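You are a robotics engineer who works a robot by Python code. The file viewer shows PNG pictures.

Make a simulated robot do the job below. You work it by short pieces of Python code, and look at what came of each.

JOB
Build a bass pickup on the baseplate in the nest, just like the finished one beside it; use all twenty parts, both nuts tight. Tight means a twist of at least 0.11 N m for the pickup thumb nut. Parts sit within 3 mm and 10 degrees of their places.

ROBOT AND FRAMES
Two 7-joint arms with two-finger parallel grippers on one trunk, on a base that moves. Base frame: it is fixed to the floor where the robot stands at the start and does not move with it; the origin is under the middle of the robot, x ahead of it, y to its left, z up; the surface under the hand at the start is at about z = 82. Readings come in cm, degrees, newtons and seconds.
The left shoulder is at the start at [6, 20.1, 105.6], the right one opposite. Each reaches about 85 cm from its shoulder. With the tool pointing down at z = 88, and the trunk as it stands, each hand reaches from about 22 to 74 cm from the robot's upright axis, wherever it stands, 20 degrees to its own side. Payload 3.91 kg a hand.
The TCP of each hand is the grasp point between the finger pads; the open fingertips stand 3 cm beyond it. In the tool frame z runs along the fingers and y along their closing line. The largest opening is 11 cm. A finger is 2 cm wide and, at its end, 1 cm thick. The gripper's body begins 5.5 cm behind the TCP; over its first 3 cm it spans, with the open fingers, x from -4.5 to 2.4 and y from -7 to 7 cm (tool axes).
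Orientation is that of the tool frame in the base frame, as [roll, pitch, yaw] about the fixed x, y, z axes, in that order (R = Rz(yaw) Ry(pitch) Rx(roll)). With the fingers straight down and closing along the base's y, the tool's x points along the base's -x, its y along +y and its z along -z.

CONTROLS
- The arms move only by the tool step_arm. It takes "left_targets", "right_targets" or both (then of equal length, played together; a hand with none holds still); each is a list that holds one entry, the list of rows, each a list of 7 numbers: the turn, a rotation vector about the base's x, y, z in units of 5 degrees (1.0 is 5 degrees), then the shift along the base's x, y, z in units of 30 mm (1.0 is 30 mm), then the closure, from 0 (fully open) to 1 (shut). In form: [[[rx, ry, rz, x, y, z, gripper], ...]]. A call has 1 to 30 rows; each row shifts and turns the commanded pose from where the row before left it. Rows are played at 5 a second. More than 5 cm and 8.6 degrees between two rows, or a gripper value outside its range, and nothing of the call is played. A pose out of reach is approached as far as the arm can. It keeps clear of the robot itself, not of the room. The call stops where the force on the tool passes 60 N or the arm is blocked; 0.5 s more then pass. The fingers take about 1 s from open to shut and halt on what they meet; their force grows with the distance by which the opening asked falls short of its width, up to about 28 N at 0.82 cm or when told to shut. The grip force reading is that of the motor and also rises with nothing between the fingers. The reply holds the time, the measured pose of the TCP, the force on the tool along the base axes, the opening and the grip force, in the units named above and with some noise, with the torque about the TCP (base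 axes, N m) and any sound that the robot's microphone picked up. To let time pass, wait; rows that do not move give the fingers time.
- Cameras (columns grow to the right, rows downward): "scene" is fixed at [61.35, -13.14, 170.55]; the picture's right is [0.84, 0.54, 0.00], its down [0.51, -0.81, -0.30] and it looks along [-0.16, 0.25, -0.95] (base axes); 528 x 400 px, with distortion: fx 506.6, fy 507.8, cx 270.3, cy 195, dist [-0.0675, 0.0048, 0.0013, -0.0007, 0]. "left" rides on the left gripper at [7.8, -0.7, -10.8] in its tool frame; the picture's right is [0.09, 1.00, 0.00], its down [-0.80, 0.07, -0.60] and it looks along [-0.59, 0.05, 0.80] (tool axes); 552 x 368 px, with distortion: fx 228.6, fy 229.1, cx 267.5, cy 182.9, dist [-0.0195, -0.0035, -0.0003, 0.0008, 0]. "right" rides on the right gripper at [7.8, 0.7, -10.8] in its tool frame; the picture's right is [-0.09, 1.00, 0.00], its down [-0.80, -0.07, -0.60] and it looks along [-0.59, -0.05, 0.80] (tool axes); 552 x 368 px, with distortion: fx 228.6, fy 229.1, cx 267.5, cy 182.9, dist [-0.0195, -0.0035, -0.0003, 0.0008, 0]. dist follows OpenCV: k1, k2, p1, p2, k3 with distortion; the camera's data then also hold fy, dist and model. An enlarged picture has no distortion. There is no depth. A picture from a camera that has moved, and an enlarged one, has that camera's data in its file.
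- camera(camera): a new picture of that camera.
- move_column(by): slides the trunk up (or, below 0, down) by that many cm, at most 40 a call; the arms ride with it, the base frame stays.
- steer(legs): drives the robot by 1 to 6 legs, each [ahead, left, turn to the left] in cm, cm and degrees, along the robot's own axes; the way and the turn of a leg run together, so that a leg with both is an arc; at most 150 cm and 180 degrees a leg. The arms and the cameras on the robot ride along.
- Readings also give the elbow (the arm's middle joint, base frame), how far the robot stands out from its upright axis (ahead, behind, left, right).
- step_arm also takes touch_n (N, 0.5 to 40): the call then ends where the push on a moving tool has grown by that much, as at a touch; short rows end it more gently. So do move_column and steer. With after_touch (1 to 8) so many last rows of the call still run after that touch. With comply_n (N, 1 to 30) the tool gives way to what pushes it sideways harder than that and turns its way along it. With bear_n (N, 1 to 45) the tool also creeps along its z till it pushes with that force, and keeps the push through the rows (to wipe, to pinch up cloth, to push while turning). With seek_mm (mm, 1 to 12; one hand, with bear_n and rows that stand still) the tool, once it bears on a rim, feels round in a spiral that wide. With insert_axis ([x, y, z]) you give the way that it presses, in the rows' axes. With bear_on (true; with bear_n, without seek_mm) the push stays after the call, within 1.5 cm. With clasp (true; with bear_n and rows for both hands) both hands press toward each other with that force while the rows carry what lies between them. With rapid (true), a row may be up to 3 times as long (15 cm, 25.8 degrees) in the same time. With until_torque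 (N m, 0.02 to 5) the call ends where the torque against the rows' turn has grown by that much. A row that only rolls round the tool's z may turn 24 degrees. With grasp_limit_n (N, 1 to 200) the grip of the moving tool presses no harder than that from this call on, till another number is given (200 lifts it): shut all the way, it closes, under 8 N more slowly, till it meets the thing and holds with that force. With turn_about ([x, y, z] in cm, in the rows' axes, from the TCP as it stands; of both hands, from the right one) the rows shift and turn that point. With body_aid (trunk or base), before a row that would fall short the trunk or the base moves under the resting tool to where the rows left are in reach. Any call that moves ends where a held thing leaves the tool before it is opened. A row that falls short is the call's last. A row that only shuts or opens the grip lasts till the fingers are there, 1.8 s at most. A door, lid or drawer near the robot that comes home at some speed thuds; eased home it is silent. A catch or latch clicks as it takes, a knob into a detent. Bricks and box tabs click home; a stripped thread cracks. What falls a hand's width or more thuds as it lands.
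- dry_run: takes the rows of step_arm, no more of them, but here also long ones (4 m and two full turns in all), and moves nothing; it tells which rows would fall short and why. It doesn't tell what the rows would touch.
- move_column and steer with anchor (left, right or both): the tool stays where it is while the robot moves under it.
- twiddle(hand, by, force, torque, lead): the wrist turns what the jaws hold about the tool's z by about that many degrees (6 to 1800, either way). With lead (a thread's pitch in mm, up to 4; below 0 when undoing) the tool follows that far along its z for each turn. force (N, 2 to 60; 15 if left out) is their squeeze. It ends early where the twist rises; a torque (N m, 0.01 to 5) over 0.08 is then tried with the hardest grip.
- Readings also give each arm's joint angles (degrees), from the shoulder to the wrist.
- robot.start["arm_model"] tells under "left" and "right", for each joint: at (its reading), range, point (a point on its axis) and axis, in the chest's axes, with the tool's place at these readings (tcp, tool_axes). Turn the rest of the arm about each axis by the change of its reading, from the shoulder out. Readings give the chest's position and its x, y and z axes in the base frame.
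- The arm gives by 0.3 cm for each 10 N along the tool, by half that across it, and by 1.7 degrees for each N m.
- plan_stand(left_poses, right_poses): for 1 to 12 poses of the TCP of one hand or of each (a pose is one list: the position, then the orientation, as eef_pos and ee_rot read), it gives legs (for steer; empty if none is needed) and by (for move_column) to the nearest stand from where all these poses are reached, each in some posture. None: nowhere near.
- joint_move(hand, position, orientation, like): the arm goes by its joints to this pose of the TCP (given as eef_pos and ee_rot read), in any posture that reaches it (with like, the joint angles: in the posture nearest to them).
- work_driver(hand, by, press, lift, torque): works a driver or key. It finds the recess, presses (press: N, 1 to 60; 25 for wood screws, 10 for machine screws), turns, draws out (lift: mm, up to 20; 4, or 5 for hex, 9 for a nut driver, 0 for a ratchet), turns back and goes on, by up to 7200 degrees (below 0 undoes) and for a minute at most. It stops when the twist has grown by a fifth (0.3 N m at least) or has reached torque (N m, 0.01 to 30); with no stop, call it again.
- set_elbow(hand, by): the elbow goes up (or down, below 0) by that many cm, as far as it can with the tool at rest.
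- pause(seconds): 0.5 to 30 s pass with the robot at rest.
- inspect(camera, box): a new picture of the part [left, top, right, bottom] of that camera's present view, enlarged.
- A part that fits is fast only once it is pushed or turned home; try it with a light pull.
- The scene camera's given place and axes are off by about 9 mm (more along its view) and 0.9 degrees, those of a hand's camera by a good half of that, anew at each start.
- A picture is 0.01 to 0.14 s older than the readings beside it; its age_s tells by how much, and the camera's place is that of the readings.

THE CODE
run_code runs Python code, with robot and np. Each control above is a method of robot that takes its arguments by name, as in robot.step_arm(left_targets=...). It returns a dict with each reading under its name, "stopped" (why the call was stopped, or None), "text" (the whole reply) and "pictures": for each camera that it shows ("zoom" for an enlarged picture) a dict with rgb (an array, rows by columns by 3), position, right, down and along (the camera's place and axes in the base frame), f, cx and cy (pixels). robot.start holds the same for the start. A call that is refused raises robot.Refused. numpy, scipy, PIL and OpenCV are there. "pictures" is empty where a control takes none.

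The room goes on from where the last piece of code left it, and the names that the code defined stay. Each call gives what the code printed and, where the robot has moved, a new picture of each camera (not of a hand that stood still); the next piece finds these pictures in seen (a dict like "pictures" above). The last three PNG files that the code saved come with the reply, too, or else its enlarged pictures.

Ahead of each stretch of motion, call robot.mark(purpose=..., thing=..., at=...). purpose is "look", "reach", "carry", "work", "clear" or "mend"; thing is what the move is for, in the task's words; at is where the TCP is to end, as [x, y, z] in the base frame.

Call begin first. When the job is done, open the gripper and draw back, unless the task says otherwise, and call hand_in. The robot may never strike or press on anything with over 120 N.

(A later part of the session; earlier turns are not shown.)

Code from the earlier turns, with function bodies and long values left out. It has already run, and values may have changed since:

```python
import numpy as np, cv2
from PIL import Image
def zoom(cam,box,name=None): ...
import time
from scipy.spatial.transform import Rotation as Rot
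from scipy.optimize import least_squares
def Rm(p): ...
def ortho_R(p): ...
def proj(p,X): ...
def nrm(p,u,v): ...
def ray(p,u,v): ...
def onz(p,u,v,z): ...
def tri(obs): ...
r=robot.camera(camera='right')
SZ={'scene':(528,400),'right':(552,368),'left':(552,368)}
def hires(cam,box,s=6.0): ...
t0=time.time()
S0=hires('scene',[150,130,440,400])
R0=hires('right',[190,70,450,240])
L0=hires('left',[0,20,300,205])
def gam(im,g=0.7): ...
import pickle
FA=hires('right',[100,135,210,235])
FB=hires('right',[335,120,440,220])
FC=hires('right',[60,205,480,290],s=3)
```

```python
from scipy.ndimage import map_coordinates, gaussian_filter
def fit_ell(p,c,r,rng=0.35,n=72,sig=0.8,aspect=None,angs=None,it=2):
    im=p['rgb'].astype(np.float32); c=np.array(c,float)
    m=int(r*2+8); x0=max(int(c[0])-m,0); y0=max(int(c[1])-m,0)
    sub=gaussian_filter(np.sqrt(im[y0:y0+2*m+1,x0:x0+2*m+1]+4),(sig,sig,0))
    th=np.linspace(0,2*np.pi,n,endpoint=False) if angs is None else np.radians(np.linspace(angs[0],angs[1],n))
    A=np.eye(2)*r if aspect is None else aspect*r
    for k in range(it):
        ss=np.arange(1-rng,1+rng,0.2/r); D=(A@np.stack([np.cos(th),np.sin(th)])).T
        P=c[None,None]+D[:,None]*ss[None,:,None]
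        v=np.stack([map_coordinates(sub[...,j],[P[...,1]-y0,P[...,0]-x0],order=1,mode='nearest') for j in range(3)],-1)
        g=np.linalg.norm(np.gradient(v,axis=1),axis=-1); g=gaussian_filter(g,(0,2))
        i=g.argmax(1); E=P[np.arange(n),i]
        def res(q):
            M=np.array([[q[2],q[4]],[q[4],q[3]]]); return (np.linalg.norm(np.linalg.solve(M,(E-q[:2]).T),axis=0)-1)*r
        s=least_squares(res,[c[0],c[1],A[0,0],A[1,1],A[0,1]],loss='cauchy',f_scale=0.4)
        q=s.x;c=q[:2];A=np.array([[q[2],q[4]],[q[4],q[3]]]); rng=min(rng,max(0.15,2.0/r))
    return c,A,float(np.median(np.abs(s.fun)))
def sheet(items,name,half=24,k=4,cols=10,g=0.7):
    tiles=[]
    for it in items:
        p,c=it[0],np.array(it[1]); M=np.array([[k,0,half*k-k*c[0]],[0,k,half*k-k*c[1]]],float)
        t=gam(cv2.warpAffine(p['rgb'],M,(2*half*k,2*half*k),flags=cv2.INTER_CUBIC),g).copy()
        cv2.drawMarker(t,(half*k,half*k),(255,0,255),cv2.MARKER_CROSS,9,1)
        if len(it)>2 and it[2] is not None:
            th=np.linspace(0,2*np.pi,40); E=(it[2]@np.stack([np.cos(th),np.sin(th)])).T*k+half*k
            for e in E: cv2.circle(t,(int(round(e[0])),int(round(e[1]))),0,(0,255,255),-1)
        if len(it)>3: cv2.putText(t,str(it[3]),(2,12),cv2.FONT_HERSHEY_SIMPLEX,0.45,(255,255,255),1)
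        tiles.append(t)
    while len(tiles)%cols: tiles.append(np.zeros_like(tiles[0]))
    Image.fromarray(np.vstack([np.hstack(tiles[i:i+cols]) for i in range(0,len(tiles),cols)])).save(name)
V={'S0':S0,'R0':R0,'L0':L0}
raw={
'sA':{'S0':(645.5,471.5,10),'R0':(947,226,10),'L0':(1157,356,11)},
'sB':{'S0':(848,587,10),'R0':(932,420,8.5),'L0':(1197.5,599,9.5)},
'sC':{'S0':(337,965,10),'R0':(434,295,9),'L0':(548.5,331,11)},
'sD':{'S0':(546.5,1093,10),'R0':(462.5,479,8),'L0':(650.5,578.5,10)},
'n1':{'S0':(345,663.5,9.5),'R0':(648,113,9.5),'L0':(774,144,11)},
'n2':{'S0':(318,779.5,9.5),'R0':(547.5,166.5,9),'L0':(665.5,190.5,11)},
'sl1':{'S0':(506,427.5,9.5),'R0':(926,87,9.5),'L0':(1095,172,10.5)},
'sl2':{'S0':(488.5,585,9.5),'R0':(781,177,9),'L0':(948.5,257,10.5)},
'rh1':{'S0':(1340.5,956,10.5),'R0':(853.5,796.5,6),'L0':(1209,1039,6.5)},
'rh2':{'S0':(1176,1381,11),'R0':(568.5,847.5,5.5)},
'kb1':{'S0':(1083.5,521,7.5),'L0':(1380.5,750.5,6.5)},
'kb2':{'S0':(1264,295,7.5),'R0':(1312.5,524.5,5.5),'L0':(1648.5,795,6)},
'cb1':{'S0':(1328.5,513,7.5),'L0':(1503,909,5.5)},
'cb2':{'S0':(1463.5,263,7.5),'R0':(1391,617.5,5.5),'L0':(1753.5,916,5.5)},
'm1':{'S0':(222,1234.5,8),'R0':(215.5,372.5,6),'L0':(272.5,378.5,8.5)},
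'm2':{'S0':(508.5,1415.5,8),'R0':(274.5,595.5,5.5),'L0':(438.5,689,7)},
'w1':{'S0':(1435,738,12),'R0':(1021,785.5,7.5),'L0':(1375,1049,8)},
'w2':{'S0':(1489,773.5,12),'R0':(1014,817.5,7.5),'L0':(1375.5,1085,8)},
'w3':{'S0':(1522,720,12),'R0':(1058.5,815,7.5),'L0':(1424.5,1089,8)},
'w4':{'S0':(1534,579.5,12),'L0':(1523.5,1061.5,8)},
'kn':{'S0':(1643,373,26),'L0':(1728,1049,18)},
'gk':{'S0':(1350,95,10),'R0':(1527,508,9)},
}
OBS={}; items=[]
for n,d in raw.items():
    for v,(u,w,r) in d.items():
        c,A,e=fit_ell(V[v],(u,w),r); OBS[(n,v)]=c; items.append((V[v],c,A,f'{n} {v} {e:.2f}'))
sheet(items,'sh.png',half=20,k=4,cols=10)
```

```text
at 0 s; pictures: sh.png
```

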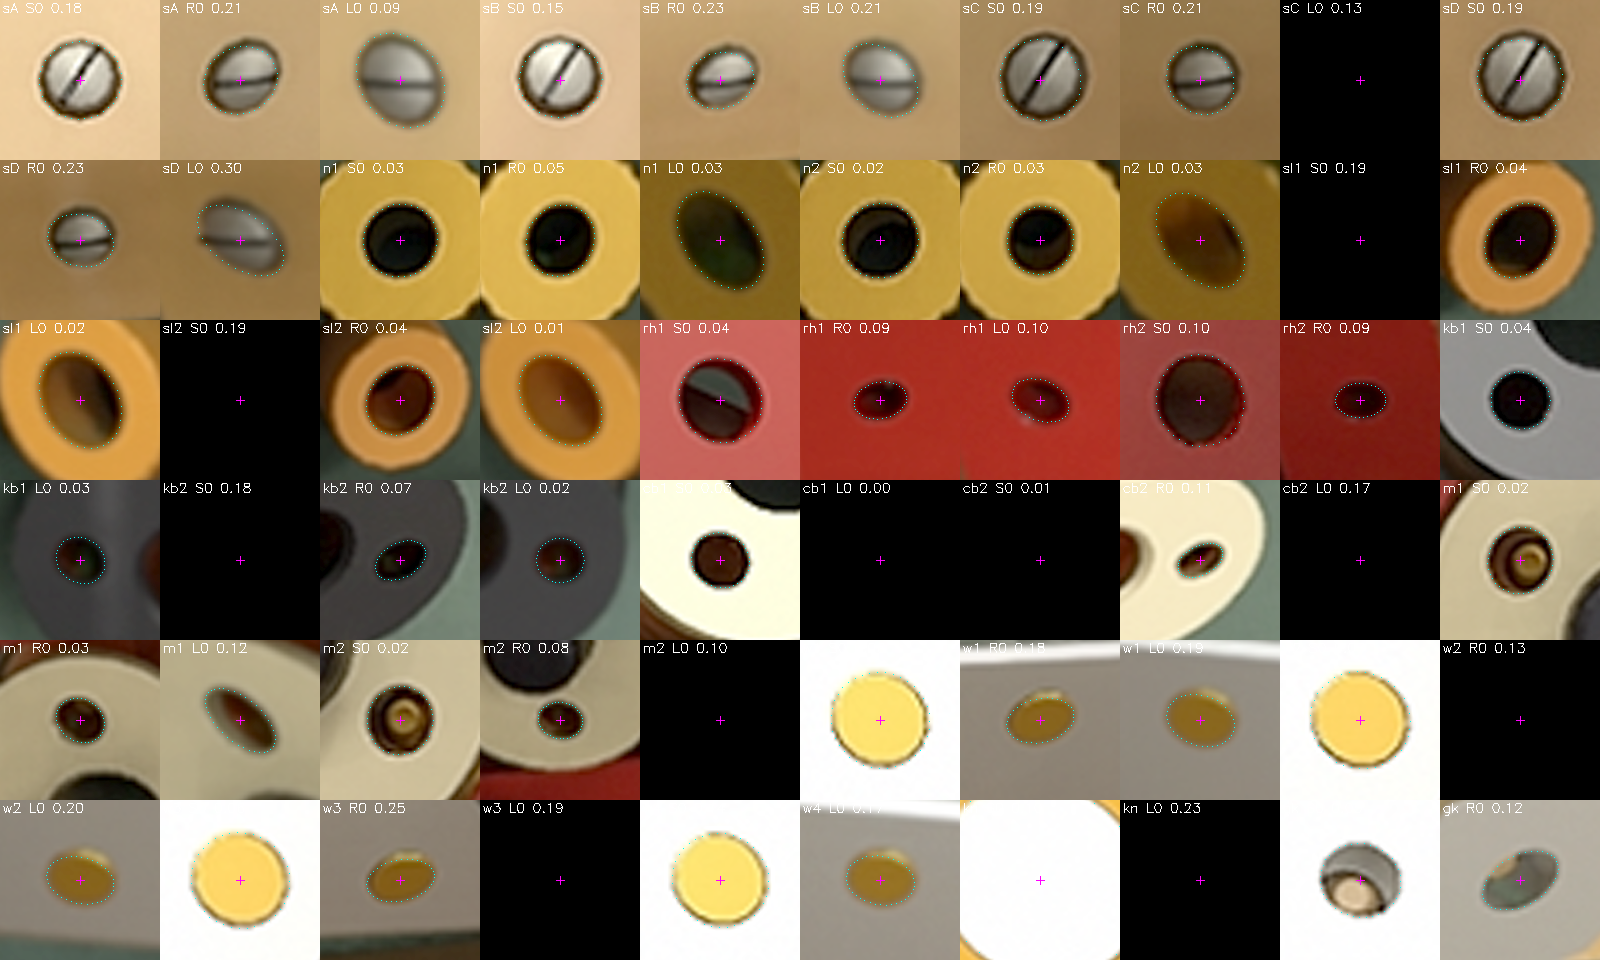

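```python
def fit_ell(p,c,r,rng=0.35,n=72,sig=0.8,aspect=None,angs=None,it=2):
    im=p['rgb']; c=np.array(c,float)
    m=int(r*2+8); x0=max(int(c[0])-m,0); y0=max(int(c[1])-m,0)
    sub=gaussian_filter(np.sqrt(im[y0:y0+2*m+1,x0:x0+2*m+1].astype(np.float32)+4),(sig,sig,0))
    th=np.linspace(0,2*np.pi,n,endpoint=False) if angs is None else np.radians(np.linspace(angs[0],angs[1],n))
    A=np.eye(2)*r if aspect is None else aspect*r
    for k in range(it):
        ss=np.arange(1-rng,1+rng,0.2/r); D=(A@np.stack([np.cos(th),np.sin(th)])).T
        P=c[None,None]+D[:,None]*ss[None,:,None]
        v=np.stack([map_coordinates(sub[...,j],[P[...,1]-y0,P[...,0]-x0],order=1,mode='nearest') for j in range(3)],-1)
        g=np.linalg.norm(np.gradient(v,axis=1),axis=-1); g=gaussian_filter(g,(0,2))
        i=g.argmax(1); E=P[np.arange(n),i]; c0=c.copy()
        def res(q):
            M=np.array([[q[2],q[4]],[q[4],q[3]]]); return (np.linalg.norm(np.linalg.solve(M,(E-c0-q[:2]).T),axis=0)-1)*r
        q0=np.array([0,0,A[0,0],A[1,1],A[0,1]]); b=np.array([.4,.4,.4,.4,.3])*r
        s=least_squares(res,q0,bounds=(q0-b,q0+b),loss='soft_l1',f_scale=0.4)
        s=least_squares(res,s.x,bounds=(q0-b,q0+b),loss='cauchy',f_scale=0.4)
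        q=s.x;c=c0+q[:2];A=np.array([[q[2],q[4]],[q[4],q[3]]]); rng=min(rng,max(0.15,2.0/r))
    return c,A,float(np.median(np.abs(s.fun)))
OBS={}; items=[]
for n,d in raw.items():
    for v,(u,w,r) in d.items():
        c,A,e=fit_ell(V[v],(u,w),r); OBS[(n,v)]=c
        if np.hypot(*(c-(u,w)))>1.5: print(n,v,c-(u,w))
def corr(p,d):
    q=dict(p); R=ortho_R(p); q['position']=p['position']+R@d[:3]
    R2=R@Rot.from_rotvec(np.radians(d[3:6])).as_matrix(); q['right'],q['down'],q['along']=R2.T
    return q
names=list(raw)
X0={n:tri([(V[v],*OBS[(n,v)]) for v in raw[n]])[0] for n in names}
def res(x):
    D={'S0':x[0:6],'R0':x[6:12],'L0':x[12:18]}; X=x[18:].reshape(-1,3); C={v:corr(V[v],D[v]) for v in D}
    out=[x[0:3]/np.array([.45,.45,.7]),x[3:6]/.52,x[6:9]/.3,x[9:12]/.3,x[12:15]/.3,x[15:18]/.3]
    for (n,v),c in OBS.items():
        out.append((proj(C[v],X[names.index(n)])-c)/(0.8 if n[0] in 'sw' and n[1]!='l' else 0.4))
    z=lambda n:X[names.index(n)][2]
    for grp in [['sA','sB','sC','sD'],['n1','n2'],['sl1','sl2'],['kb1','kb2','cb1','cb2'],['m1','m2'],['rh1','rh2'],['w1','w2','w3','w4']]:
        zz=np.array([z(n) for n in grp]); out.append((zz-zz.mean())/0.02)
    return np.concatenate(out)
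s=least_squares(res,np.concatenate([np.zeros(18)]+[X0[n] for n in names]))
print(s.cost,len(s.fun),s.x[:18].reshape(3,6))
for n,X in zip(names,s.x[18:].reshape(-1,3)): print(n,X)
print(np.abs(s.fun).max())
D0=s.x[:18].reshape(3,6).copy()
```

```text
sC S0 [-1.432  0.669]
sC R0 [-1.338  0.761]
kn L0 [-0.482  3.156]
8.00319092779238 158 [[-0.073  0.04   0.393  0.656  0.087 -0.935]
 [-0.109  0.087 -0.116 -0.487 -0.03   0.119]
 [ 0.118 -0.002  0.086 -0.038 -0.123  0.109]]
sA [45.445  7.577 82.899]
sB [52.537  7.904 82.896]
sC [46.252 -9.646 82.898]
sD [53.355 -9.303 82.894]
n1 [41.13  -2.188 82.26 ]
n2 [42.508 -5.475 82.262]
sl1 [41.05   6.466 82.674]
sl2 [43.429  2.084 82.666]
rh1 [70.263  6.426 83.229]
rh2 [72.223 -6.19  83.233]
kb1 [57.336 13.582 82.858]
kb2 [58.265 22.9   82.852]
cb1 [63.427 17.883 82.848]
cb2 [62.934 27.233 82.847]
m1 [ 48.016 -17.433  83.625]
m2 [ 57.371 -16.995  83.615]
w1 [69.359 13.15  84.298]
w2 [71.18  13.106 84.299]
w3 [71.228 15.028 84.297]
w4 [69.502 18.934 84.299]
kn [69.275 26.996 83.11 ]
gk [57.228 29.456 84.472]
1.7972037672484074
at 0 s; pictures: none, as the robot has not moved
```

```python
def rpy2R(rpy): return Rot.from_euler('xyz',rpy,degrees=True).as_matrix()
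Rt0=rpy2R(robot.start['right_ee_rot']); pt0=np.array(robot.start['right_eef_pos'])
pr=robot.start['pictures']['right']
RC_nom=Rt0.T@ortho_R(pr); PC_nom=Rt0.T@(pr['position']-pt0)
print(RC_nom.T,PC_nom)
def intool(p,d=np.zeros(6),RC=None,PC=None):
    q=dict(p); RC=RC_nom if RC is None else RC; PC=PC_nom if PC is None else PC
    q['position']=PC.copy(); q['right'],q['down'],q['along']=RC.T
    return corr(q,d)
def rect(p,o,ex,ey,xr,yr,res):
    xs=np.arange(xr[0],xr[1],res); ys=np.arange(yr[0],yr[1],res)
    X=np.array(o,float)+xs[None,:,None]*np.array(ex,float)+ys[:,None,None]*np.array(ey,float)
    uv=proj(p,X).astype(np.float32)
    return cv2.remap(p['rgb'],uv[...,0],uv[...,1],cv2.INTER_CUBIC)
def ony(p,u,v,y):
    o,d=ray(p,u,v); return o+d*(y-o[1])/d[1]
for d in [np.zeros(6),D0[1]]:
    A=intool(FA,d);B=intool(FB,d)
    print(ony(A,501,76,-5.5),ony(A,552,215,-5.5),ony(B,94,84,5.5),ony(B,74,241,5.5))
a=rect(A,[0,-5.5,0],[1,0,0],[0,0,1],(-2,2),(-3.5,3.7),0.01); b=rect(B,[0,5.5,0],[1,0,0],[0,0,1],(-2,2),(-3.5,3.7),0.01)
Image.fromarray(gam(np.hstack([a,b]),0.6)).save('pads.png')
```

```text
[[-0.088  0.996  0.001]
 [-0.802 -0.071 -0.594]
 [-0.591 -0.053  0.805]] [  7.729   0.72  -10.757]
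[ 1.198 -5.5    2.84 ] [-0.737 -5.5    2.926] [1.176 5.5   2.914] [-0.771  5.5    2.861]
[ 1.231 -5.5    2.377] [-0.662 -5.5    2.438] [0.89  5.5   3.057] [-1.113  5.5    2.996]
at 0 s; pictures: pads.png
```

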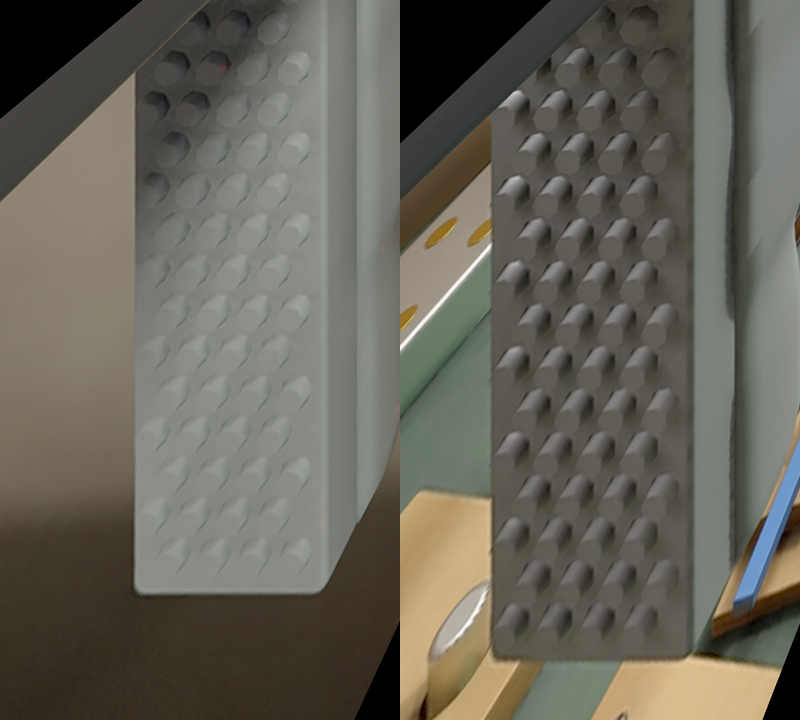

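```python
def edge_pts(p,a,b,n=25,w=5,sig=0.8,polar=0):
    a=np.array(a,float);b=np.array(b,float);t=(b-a)/np.linalg.norm(b-a);nn=np.array([-t[1],t[0]])
    im=p.setdefault('_s',gaussian_filter(np.sqrt(p['rgb'].astype(np.float32)+4),(sig,sig,0))) if '_s' not in p else p['_s']
    ss=np.arange(-w,w+.01,0.1); C=a+np.linspace(0,1,n)[:,None]*(b-a)
    acc=0
    for k in (-1.5,0,1.5):
        P=C[:,None]+ss[None,:,None]*nn+k*t
        acc=acc+np.stack([map_coordinates(im[...,j],[P[...,1],P[...,0]],order=1,mode='nearest') for j in range(3)],-1)
    G=np.gradient(gaussian_filter(acc,(0,4,0)),axis=1)
    g=np.linalg.norm(G,axis=-1) if polar==0 else polar*G.sum(-1)
    return C+ss[g.argmax(1)][:,None]*nn
A=intool(FA,D0[1]);B=intool(FB,D0[1])
def r2px(P,y,u,v): return proj(P,np.array([-2+u*.01,y,-3.5+v*.01]))
EA={'xm':edge_pts(FA,r2px(A,-5.5,135,90),r2px(A,-5.5,135,570),w=3),'xp':edge_pts(FA,r2px(A,-5.5,325,80),r2px(A,-5.5,325,570),w=3),'z':edge_pts(FA,r2px(A,-5.5,150,594),r2px(A,-5.5,310,594),w=3)}
EB={'xm':edge_pts(FB,r2px(B,5.5,91,140),r2px(B,5.5,91,640),w=3),'xp':edge_pts(FB,r2px(B,5.5,293,100),r2px(B,5.5,293,640),w=3),'z':edge_pts(FB,r2px(B,5.5,105,660),r2px(B,5.5,280,660),w=3)}
scr=[fit_ell(FC,c,8,rng=0.4)[0] for c in [(166,187.5),(356.5,176.5),(847,148),(1060,135)]]
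print(scr)
def resf(x,pri=1):
    d=x[:6];w,dl,zt=x[6:9];out=[]
    for F,E,sg in ((FA,EA,-1),(FB,EB,1)):
        P=intool(F,d)
        for k,pts in E.items():
            y=sg*(5.5+dl)
            e={'xm':[[-w,y,-3],[-w,y,3]],'xp':[[w,y,-3],[w,y,3]],'z':[[-1,y,zt],[1,y,zt]]}[k]
            a,b=proj(P,np.array(e)); t=(b-a)/np.linalg.norm(b-a)
            out.append(((pts-a)@np.array([-t[1],t[0]]))/1.5)
    P=intool(FC,d); sx,sz,y1,y2=x[9:13]
    out.append((proj(P,np.array([[sx,-y1,sz],[sx,-y2,sz],[sx,y2,sz],[sx,y1,sz]]))-np.array(scr)).ravel()/0.5)
    out+= [d[:3]/.3,d[3:]/.3,[(w-1)/.05,dl/.05,(zt-3)/.03,(sx-2.4)/.3]]
    return np.concatenate(out)
s=least_squares(resf,np.array([0,0,0,0,0,0,1,0,3,2.4,-6.5,5,2.7]),loss='soft_l1')
print(s.x,s.cost); print(np.sqrt(np.diag(np.linalg.inv(s.jac.T@s.jac))))
print(s.fun[:150].reshape(6,25).mean(1),s.fun[:150].reshape(6,25).std(1),s.fun[150:])
DF=s.x[:6].copy()
```

```text
[array([165.111, 189.936]), array([358.197, 177.472]), array([846.522, 145.487]), array([1060.196,  133.031])]
[ 0.011  0.04   0.14  -0.455  0.073  0.087  0.988  0.013  2.999  2.284 -6.325  4.533  2.476] 15.449945442969687
[0.023 0.031 0.136 0.088 0.079 0.038 0.009 0.048 0.03  0.08  0.106 0.077 0.042]
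[-0.046 -0.057  0.114 -0.067 -0.052  0.136] [0.146 0.032 0.074 0.219 0.146 0.076] [ 0.716 -6.141 -0.983 -3.846 -0.644  2.609  0.77   2.28   0.037  0.132  0.468 -1.517  0.244  0.29  -0.23   0.265 -0.026 -0.386]
at 0 s; pictures: none, as the robot has not moved
```

```python
SCR=[];items=[]
for (u,v) in [(113,248),(177,245),(344,236),(419,232)]:
    p=zoom('right',[u-46,v-30,u+46,v+31.3]); SCR.append(p)
im=np.vstack([np.hstack([gam(SCR[0]['rgb'],.6),gam(SCR[1]['rgb'],.6)]),np.hstack([gam(SCR[2]['rgb'],.6),gam(SCR[3]['rgb'],.6)])])
print(im.shape)
Image.fromarray(im).save('scr.png')
W1=zoom('scene',[328,150,528,400],'w1.png'); W2=zoom('right',[200,150,552,260],'w2.png')
```

```text
(744, 1104, 3)
at 0 s; pictures: scr.png, w1.png, w2.png
```

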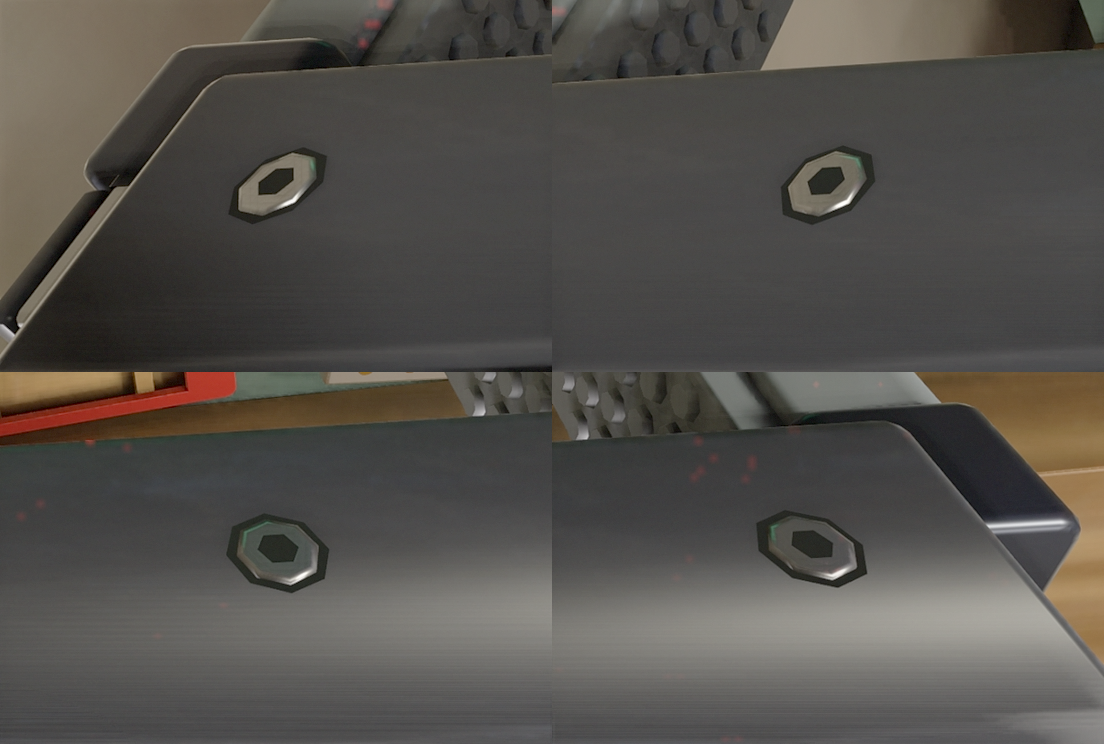

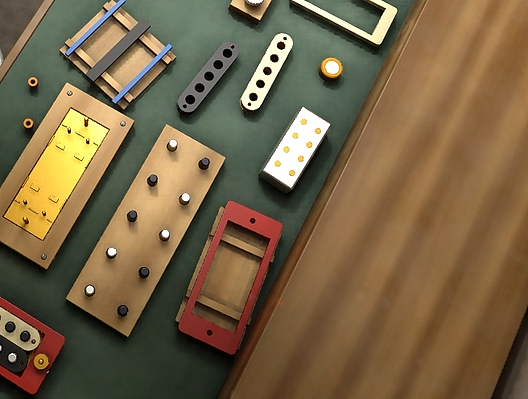

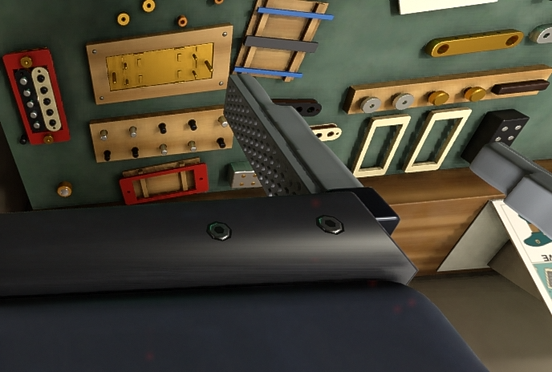

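```python
def dark_centroid(p,c,r=20,thr=None):
    g=p['rgb'].astype(float).mean(-1); g=gaussian_filter(g,0.7)
    v0=g[int(c[1]),int(c[0])]
    m=(g<v0+8).astype(np.uint8); n,lab=cv2.connectedComponents(m); mm=lab==lab[int(c[1]),int(c[0])]
    ys,xs=np.nonzero(mm); return np.array([xs.mean(),ys.mean()]),len(xs)
scr=[dark_centroid(p,c) for p,c in zip(SCR,[(276,181),(274,181),(278,176),(260,172)])]; print(scr)
scr=[s_[0] if s_[1]<1500 else np.array(c,float) for s_,c in zip(scr,[(276,181),(274,181),(278,176),(260,172)])]
def resf(d,g):
    w,dl,zt,sx,sz,y1,y2=g;out=[]
    for F,E,sg in ((FA,EA,-1),(FB,EB,1)):
        P=intool(F,d)
        for k,pts in E.items():
            y=sg*(5.5+dl)
            e={'xm':[[-w,y,-3],[-w,y,3]],'xp':[[w,y,-3],[w,y,3]],'z':[[-1,y,zt],[1,y,zt]]}[k]
            a,b=proj(P,np.array(e)); t=(b-a)/np.linalg.norm(b-a)
            out.append(((pts-a)@np.array([-t[1],t[0]]))/2.5)
    for p,c,y in zip(SCR,scr,[-y1,-y2,y2,y1]): out.append((proj(intool(p,d),np.array([sx,y,sz]))-c)/0.7)
    out+= [[(w-1)/.03,dl/.05,(zt-3)/.03,(sx-2.4)/.3]]
    return np.concatenate(out)
g0=np.array([1,0,3,2.3,-6.3,4.5,2.5])
s=least_squares(lambda x:np.concatenate([resf(x[:6],x[6:]),x[:6]/.3]),np.concatenate([np.zeros(6),g0]))
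print(s.x,s.cost); print(np.sqrt(np.diag(np.linalg.inv(s.jac.T@s.jac)))); print(s.fun[150:])
s=least_squares(lambda x:np.concatenate([res(x[7:]),resf(x[13:19],x[:7])]),np.concatenate([g0,D0.ravel()]+[X0[n] for n in names]))
print(s.cost,s.x[:7]); D1=s.x[7:25].reshape(3,6); print(D1); print(np.sqrt(np.diag(np.linalg.inv(s.jac.T@s.jac)))[:34])
PT={n:X for n,X in zip(names,s.x[25:].reshape(-1,3))}
for n in names: print(n,PT[n])
cS,cR,cL=corr(S0,D1[0]),corr(R0,D1[1]),corr(L0,D1[2])
def T3(s=None,r=None,l=None):
    o=[]
    if s: o.append((cS,*s))
    if r: o.append((cR,*r))
    if l: o.append((cL,*l))
    return tri(o)
for n,a in {'postP top':((708.5,566),(895,368),(1075,507)),'postM top':((476,947),(513,416),(620,490)),
 'pin nP':((643.5,606),(834,324),(1021,447)),'pin fP':((714,647),(832,390),(1042,532)),'pin nM':((475,880),(558,360),(699,433)),'pin fM':((547,923),(563,424),(729,520)),
 'plate nP':((651,526),(902,262),(1116,391)),'plate fP':((795,611),(896,398),(1146,564)),'plate nM':((395,941),(481,316),(620,371)),'plate fM':((543,1031),(498,448),(685,547)),
 'nest nP':((634,431),(979,192),(1188,321)),'nest nM':((291,977),(401,270),(501,291)),'nest fM':((556,1140),(441,502),(634,605)),
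 'hold nM':((631,1252),(416,580),(630,701)),'hold fM':((865,1396),(443,730),(716,895)),'hold fP':((1238,717),(975,673),(1319,914)),
 'pole n1':((721,1219),(472,636),(682,773)),'pole f1':((848,1297),(484,715),(728,877)),'pole n5':((1039,663),(947,580),(1230,792)),'pole f5':((1162,733),(939,665),(1248,894)),
 'mag a':((707,399),(1034,231),(1252,389)),'mag b':((736,425),(1026,270),(1249,427)),'mag c':((923,188),(1316,260),(1576,480)),'mag d':((952,215),(1299,299),(1570,517)),
 'mpole':((202,1333),(153,412),(194,416)),'mpole5':((428,1477),(204,586),(333,659)),'mpost':((142,1239),(164,338),(166,315)),
 'wall foot':(None,(192,917),(496,1090))}.items():
    print(n,T3(*a))
```

```text
[(array([275.514, 181.008]), 595), (array([273.652, 180.373]), 683), (array([277.729, 175.982]), 830), (array([259.83 , 171.806]), 829)]
[ 0.026  0.055  0.132 -0.387  0.019  0.072  0.989  0.016  2.999  2.295 -6.332  4.534  2.489] 1.7991525385863545
[0.021 0.038 0.125 0.13  0.075 0.032 0.009 0.044 0.03  0.074 0.097 0.07  0.039]
[-0.071  0.054  0.041 -0.233  0.069  0.328 -0.072 -0.158 -0.36   0.328 -0.025 -0.351  0.085  0.185  0.441 -1.291  0.065  0.24 ]
9.48508861102778 [ 0.993  0.036  2.996  2.307 -6.359  4.555  2.501]
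[[ 0.005 -0.006  0.732  0.668  0.082 -0.994]
 [ 0.026  0.042  0.074 -0.486  0.019  0.08 ]
 [ 0.165 -0.059  0.239 -0.033 -0.075  0.072]]
[0.008 0.04  0.03  0.065 0.086 0.064 0.035 0.233 0.192 0.378 0.12  0.119 0.069 0.019 0.032 0.113 0.098 0.066 0.03  0.217 0.091 0.132 0.112 0.082 0.044 0.151
 0.12  0.365 0.2   0.124 0.365 0.157 0.04  0.365]
sA [45.468  7.69  82.862]
sB [52.538  8.023 82.859]
sC [46.29  -9.479 82.86 ]
sD [53.371 -9.13  82.856]
n1 [41.177 -2.05  82.225]
n2 [42.553 -5.325 82.226]
sl1 [41.087  6.577 82.639]
sl2 [43.464  2.211 82.63 ]
rh1 [70.211  6.568 83.191]
rh2 [72.178 -6.008 83.194]
kb1 [57.317 13.688 82.826]
kb2 [58.234 22.98  82.82 ]
cb1 [63.384 17.983 82.815]
cb2 [62.884 27.305 82.816]
m1 [ 48.057 -17.241  83.582]
m2 [ 57.383 -16.795  83.571]
w1 [69.303 13.27  84.259]
w2 [71.119 13.228 84.26 ]
w3 [71.165 15.144 84.258]
w4 [69.441 19.037 84.26 ]
kn [69.205 27.075 83.078]
gk [57.193 29.514 84.436]
postP top (array([49.094,  5.703, 85.554]), [0.019, 0.014, 0.017])
postM top (array([49.702, -7.037, 85.602]), [0.014, 0.02, 0.015])
pin nP (array([47.956,  3.917, 84.204]), [0.014, 0.017, 0.011])
pin fP (array([50.371,  4.041, 84.155]), [0.018, 0.025, 0.013])
pin nM (array([48.422, -5.359, 84.054]), [0.034, 0.057, 0.044])
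pin fM (array([50.837, -5.269, 84.087]), [0.035, 0.051, 0.034])
plate nP (array([46.546,  6.379, 82.8  ]), [0.011, 0.027, 0.028])
plate fP (array([51.56 ,  6.594, 82.825]), [0.049, 0.063, 0.033])
plate nM (array([47.25 , -7.935, 82.646]), [0.031, 0.039, 0.014])
plate fM (array([52.27 , -7.713, 82.77 ]), [0.021, 0.029, 0.013])
nest nP (array([44.468,  8.649, 82.722]), [0.045, 0.015, 0.032])
nest nM (array([ 45.372, -10.452,  82.722]), [0.005, 0.005, 0.002])
nest fM (array([ 54.309, -10.006,  82.761]), [0.025, 0.017, 0.01])
hold nM (array([ 57.744, -11.363,  82.688]), [0.028, 0.042, 0.02])
hold fM (array([ 65.294, -11.001,  82.747]), [0.025, 0.007, 0.032])
hold fP (array([64.274, 11.134, 82.707]), [0.033, 0.024, 0.011])
pole n1 (array([59.41, -9.3 , 84.37]), [0.033, 0.037, 0.016])
pole f1 (array([63.442, -9.129, 84.293]), [0.013, 0.012, 0.018])
pole n5 (array([58.544,  8.855, 84.312]), [0.016, 0.037, 0.024])
pole f5 (array([62.606,  9.061, 84.241]), [0.009, 0.032, 0.025])
mag a (array([45.862, 10.491, 83.283]), [0.058, 0.129, 0.148])
mag b (array([47.021, 10.323, 83.377]), [0.017, 0.035, 0.02])
mag c (array([47.636, 19.942, 83.313]), [0.04, 0.093, 0.092])
mag d (array([48.862, 19.763, 83.238]), [0.017, 0.027, 0.024])
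mpole (array([ 49.193, -19.622,  83.97 ]), [0.024, 0.009, 0.017])
mpole5 (array([ 56.461, -19.284,  83.984]), [0.047, 0.024, 0.033])
mpost (array([ 46.411, -18.522,  84.37 ]), [0.032, 0.029, 0.018])
wall foot (array([ 77.053, -24.573,  81.333]), [0.042, 0.042])
at 0 s; pictures: none, as the robot has not moved
```

```python
def frame(c,ang):
    a=np.radians(ang); return np.array(c,float),np.array([np.cos(a),np.sin(a),0]),np.array([-np.sin(a),np.cos(a),0])
def topview(p,c,ang,ur,vr,res=0.01,grid=1.0,g=0.8):
    o,v,u=frame(c,ang)
    im=gam(rect(p,o,u,v,ur,vr,res),g).copy()
    for a in np.arange(np.ceil(ur[0]/grid)*grid,ur[1],grid):
        for b in np.arange(np.ceil(vr[0]/grid)*grid,vr[1],grid):
            cv2.drawMarker(im,(int(round((a-ur[0])/res)),int(round((b-vr[0])/res))),(255,0,255) if abs(a)<1e-6 or abs(b)<1e-6 else (0,255,255),cv2.MARKER_CROSS,5,1)
    return im
NC=np.mean([PT[k] for k in ['sA','sB','sC','sD']],0); d=PT['sA']+PT['sB']-PT['sC']-PT['sD']; NA=np.degrees(np.arctan2(-d[0],d[1])); print(NC,NA)
Image.fromarray(np.vstack([topview(c,[NC[0],NC[1],82.85],NA,(-8,8),(-3,3)) for c in (cS,cR,cL)])).save('t1.png')
Image.fromarray(np.vstack([topview(cS,[52.72,-18.22,83.58],NA-90,(-8,8),(-3.6,3.6)),topview(cS,[71.195,0.28,83.19],8.9,(-8,8),(-4,6))])).save('t2.png')
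Image.fromarray(np.hstack([topview(cS,[47.35,15.13,83.3],-10.8,(-6,6),(-6,6),0.0125),topview(cL,[47.35,15.13,83.3],-10.8,(-6,6),(-6,6),0.0125)])).save('t3.png')
```

```text
[49.417 -0.724 82.859] 2.76003071884334
at 0 s; pictures: t1.png, t2.png, t3.png
```

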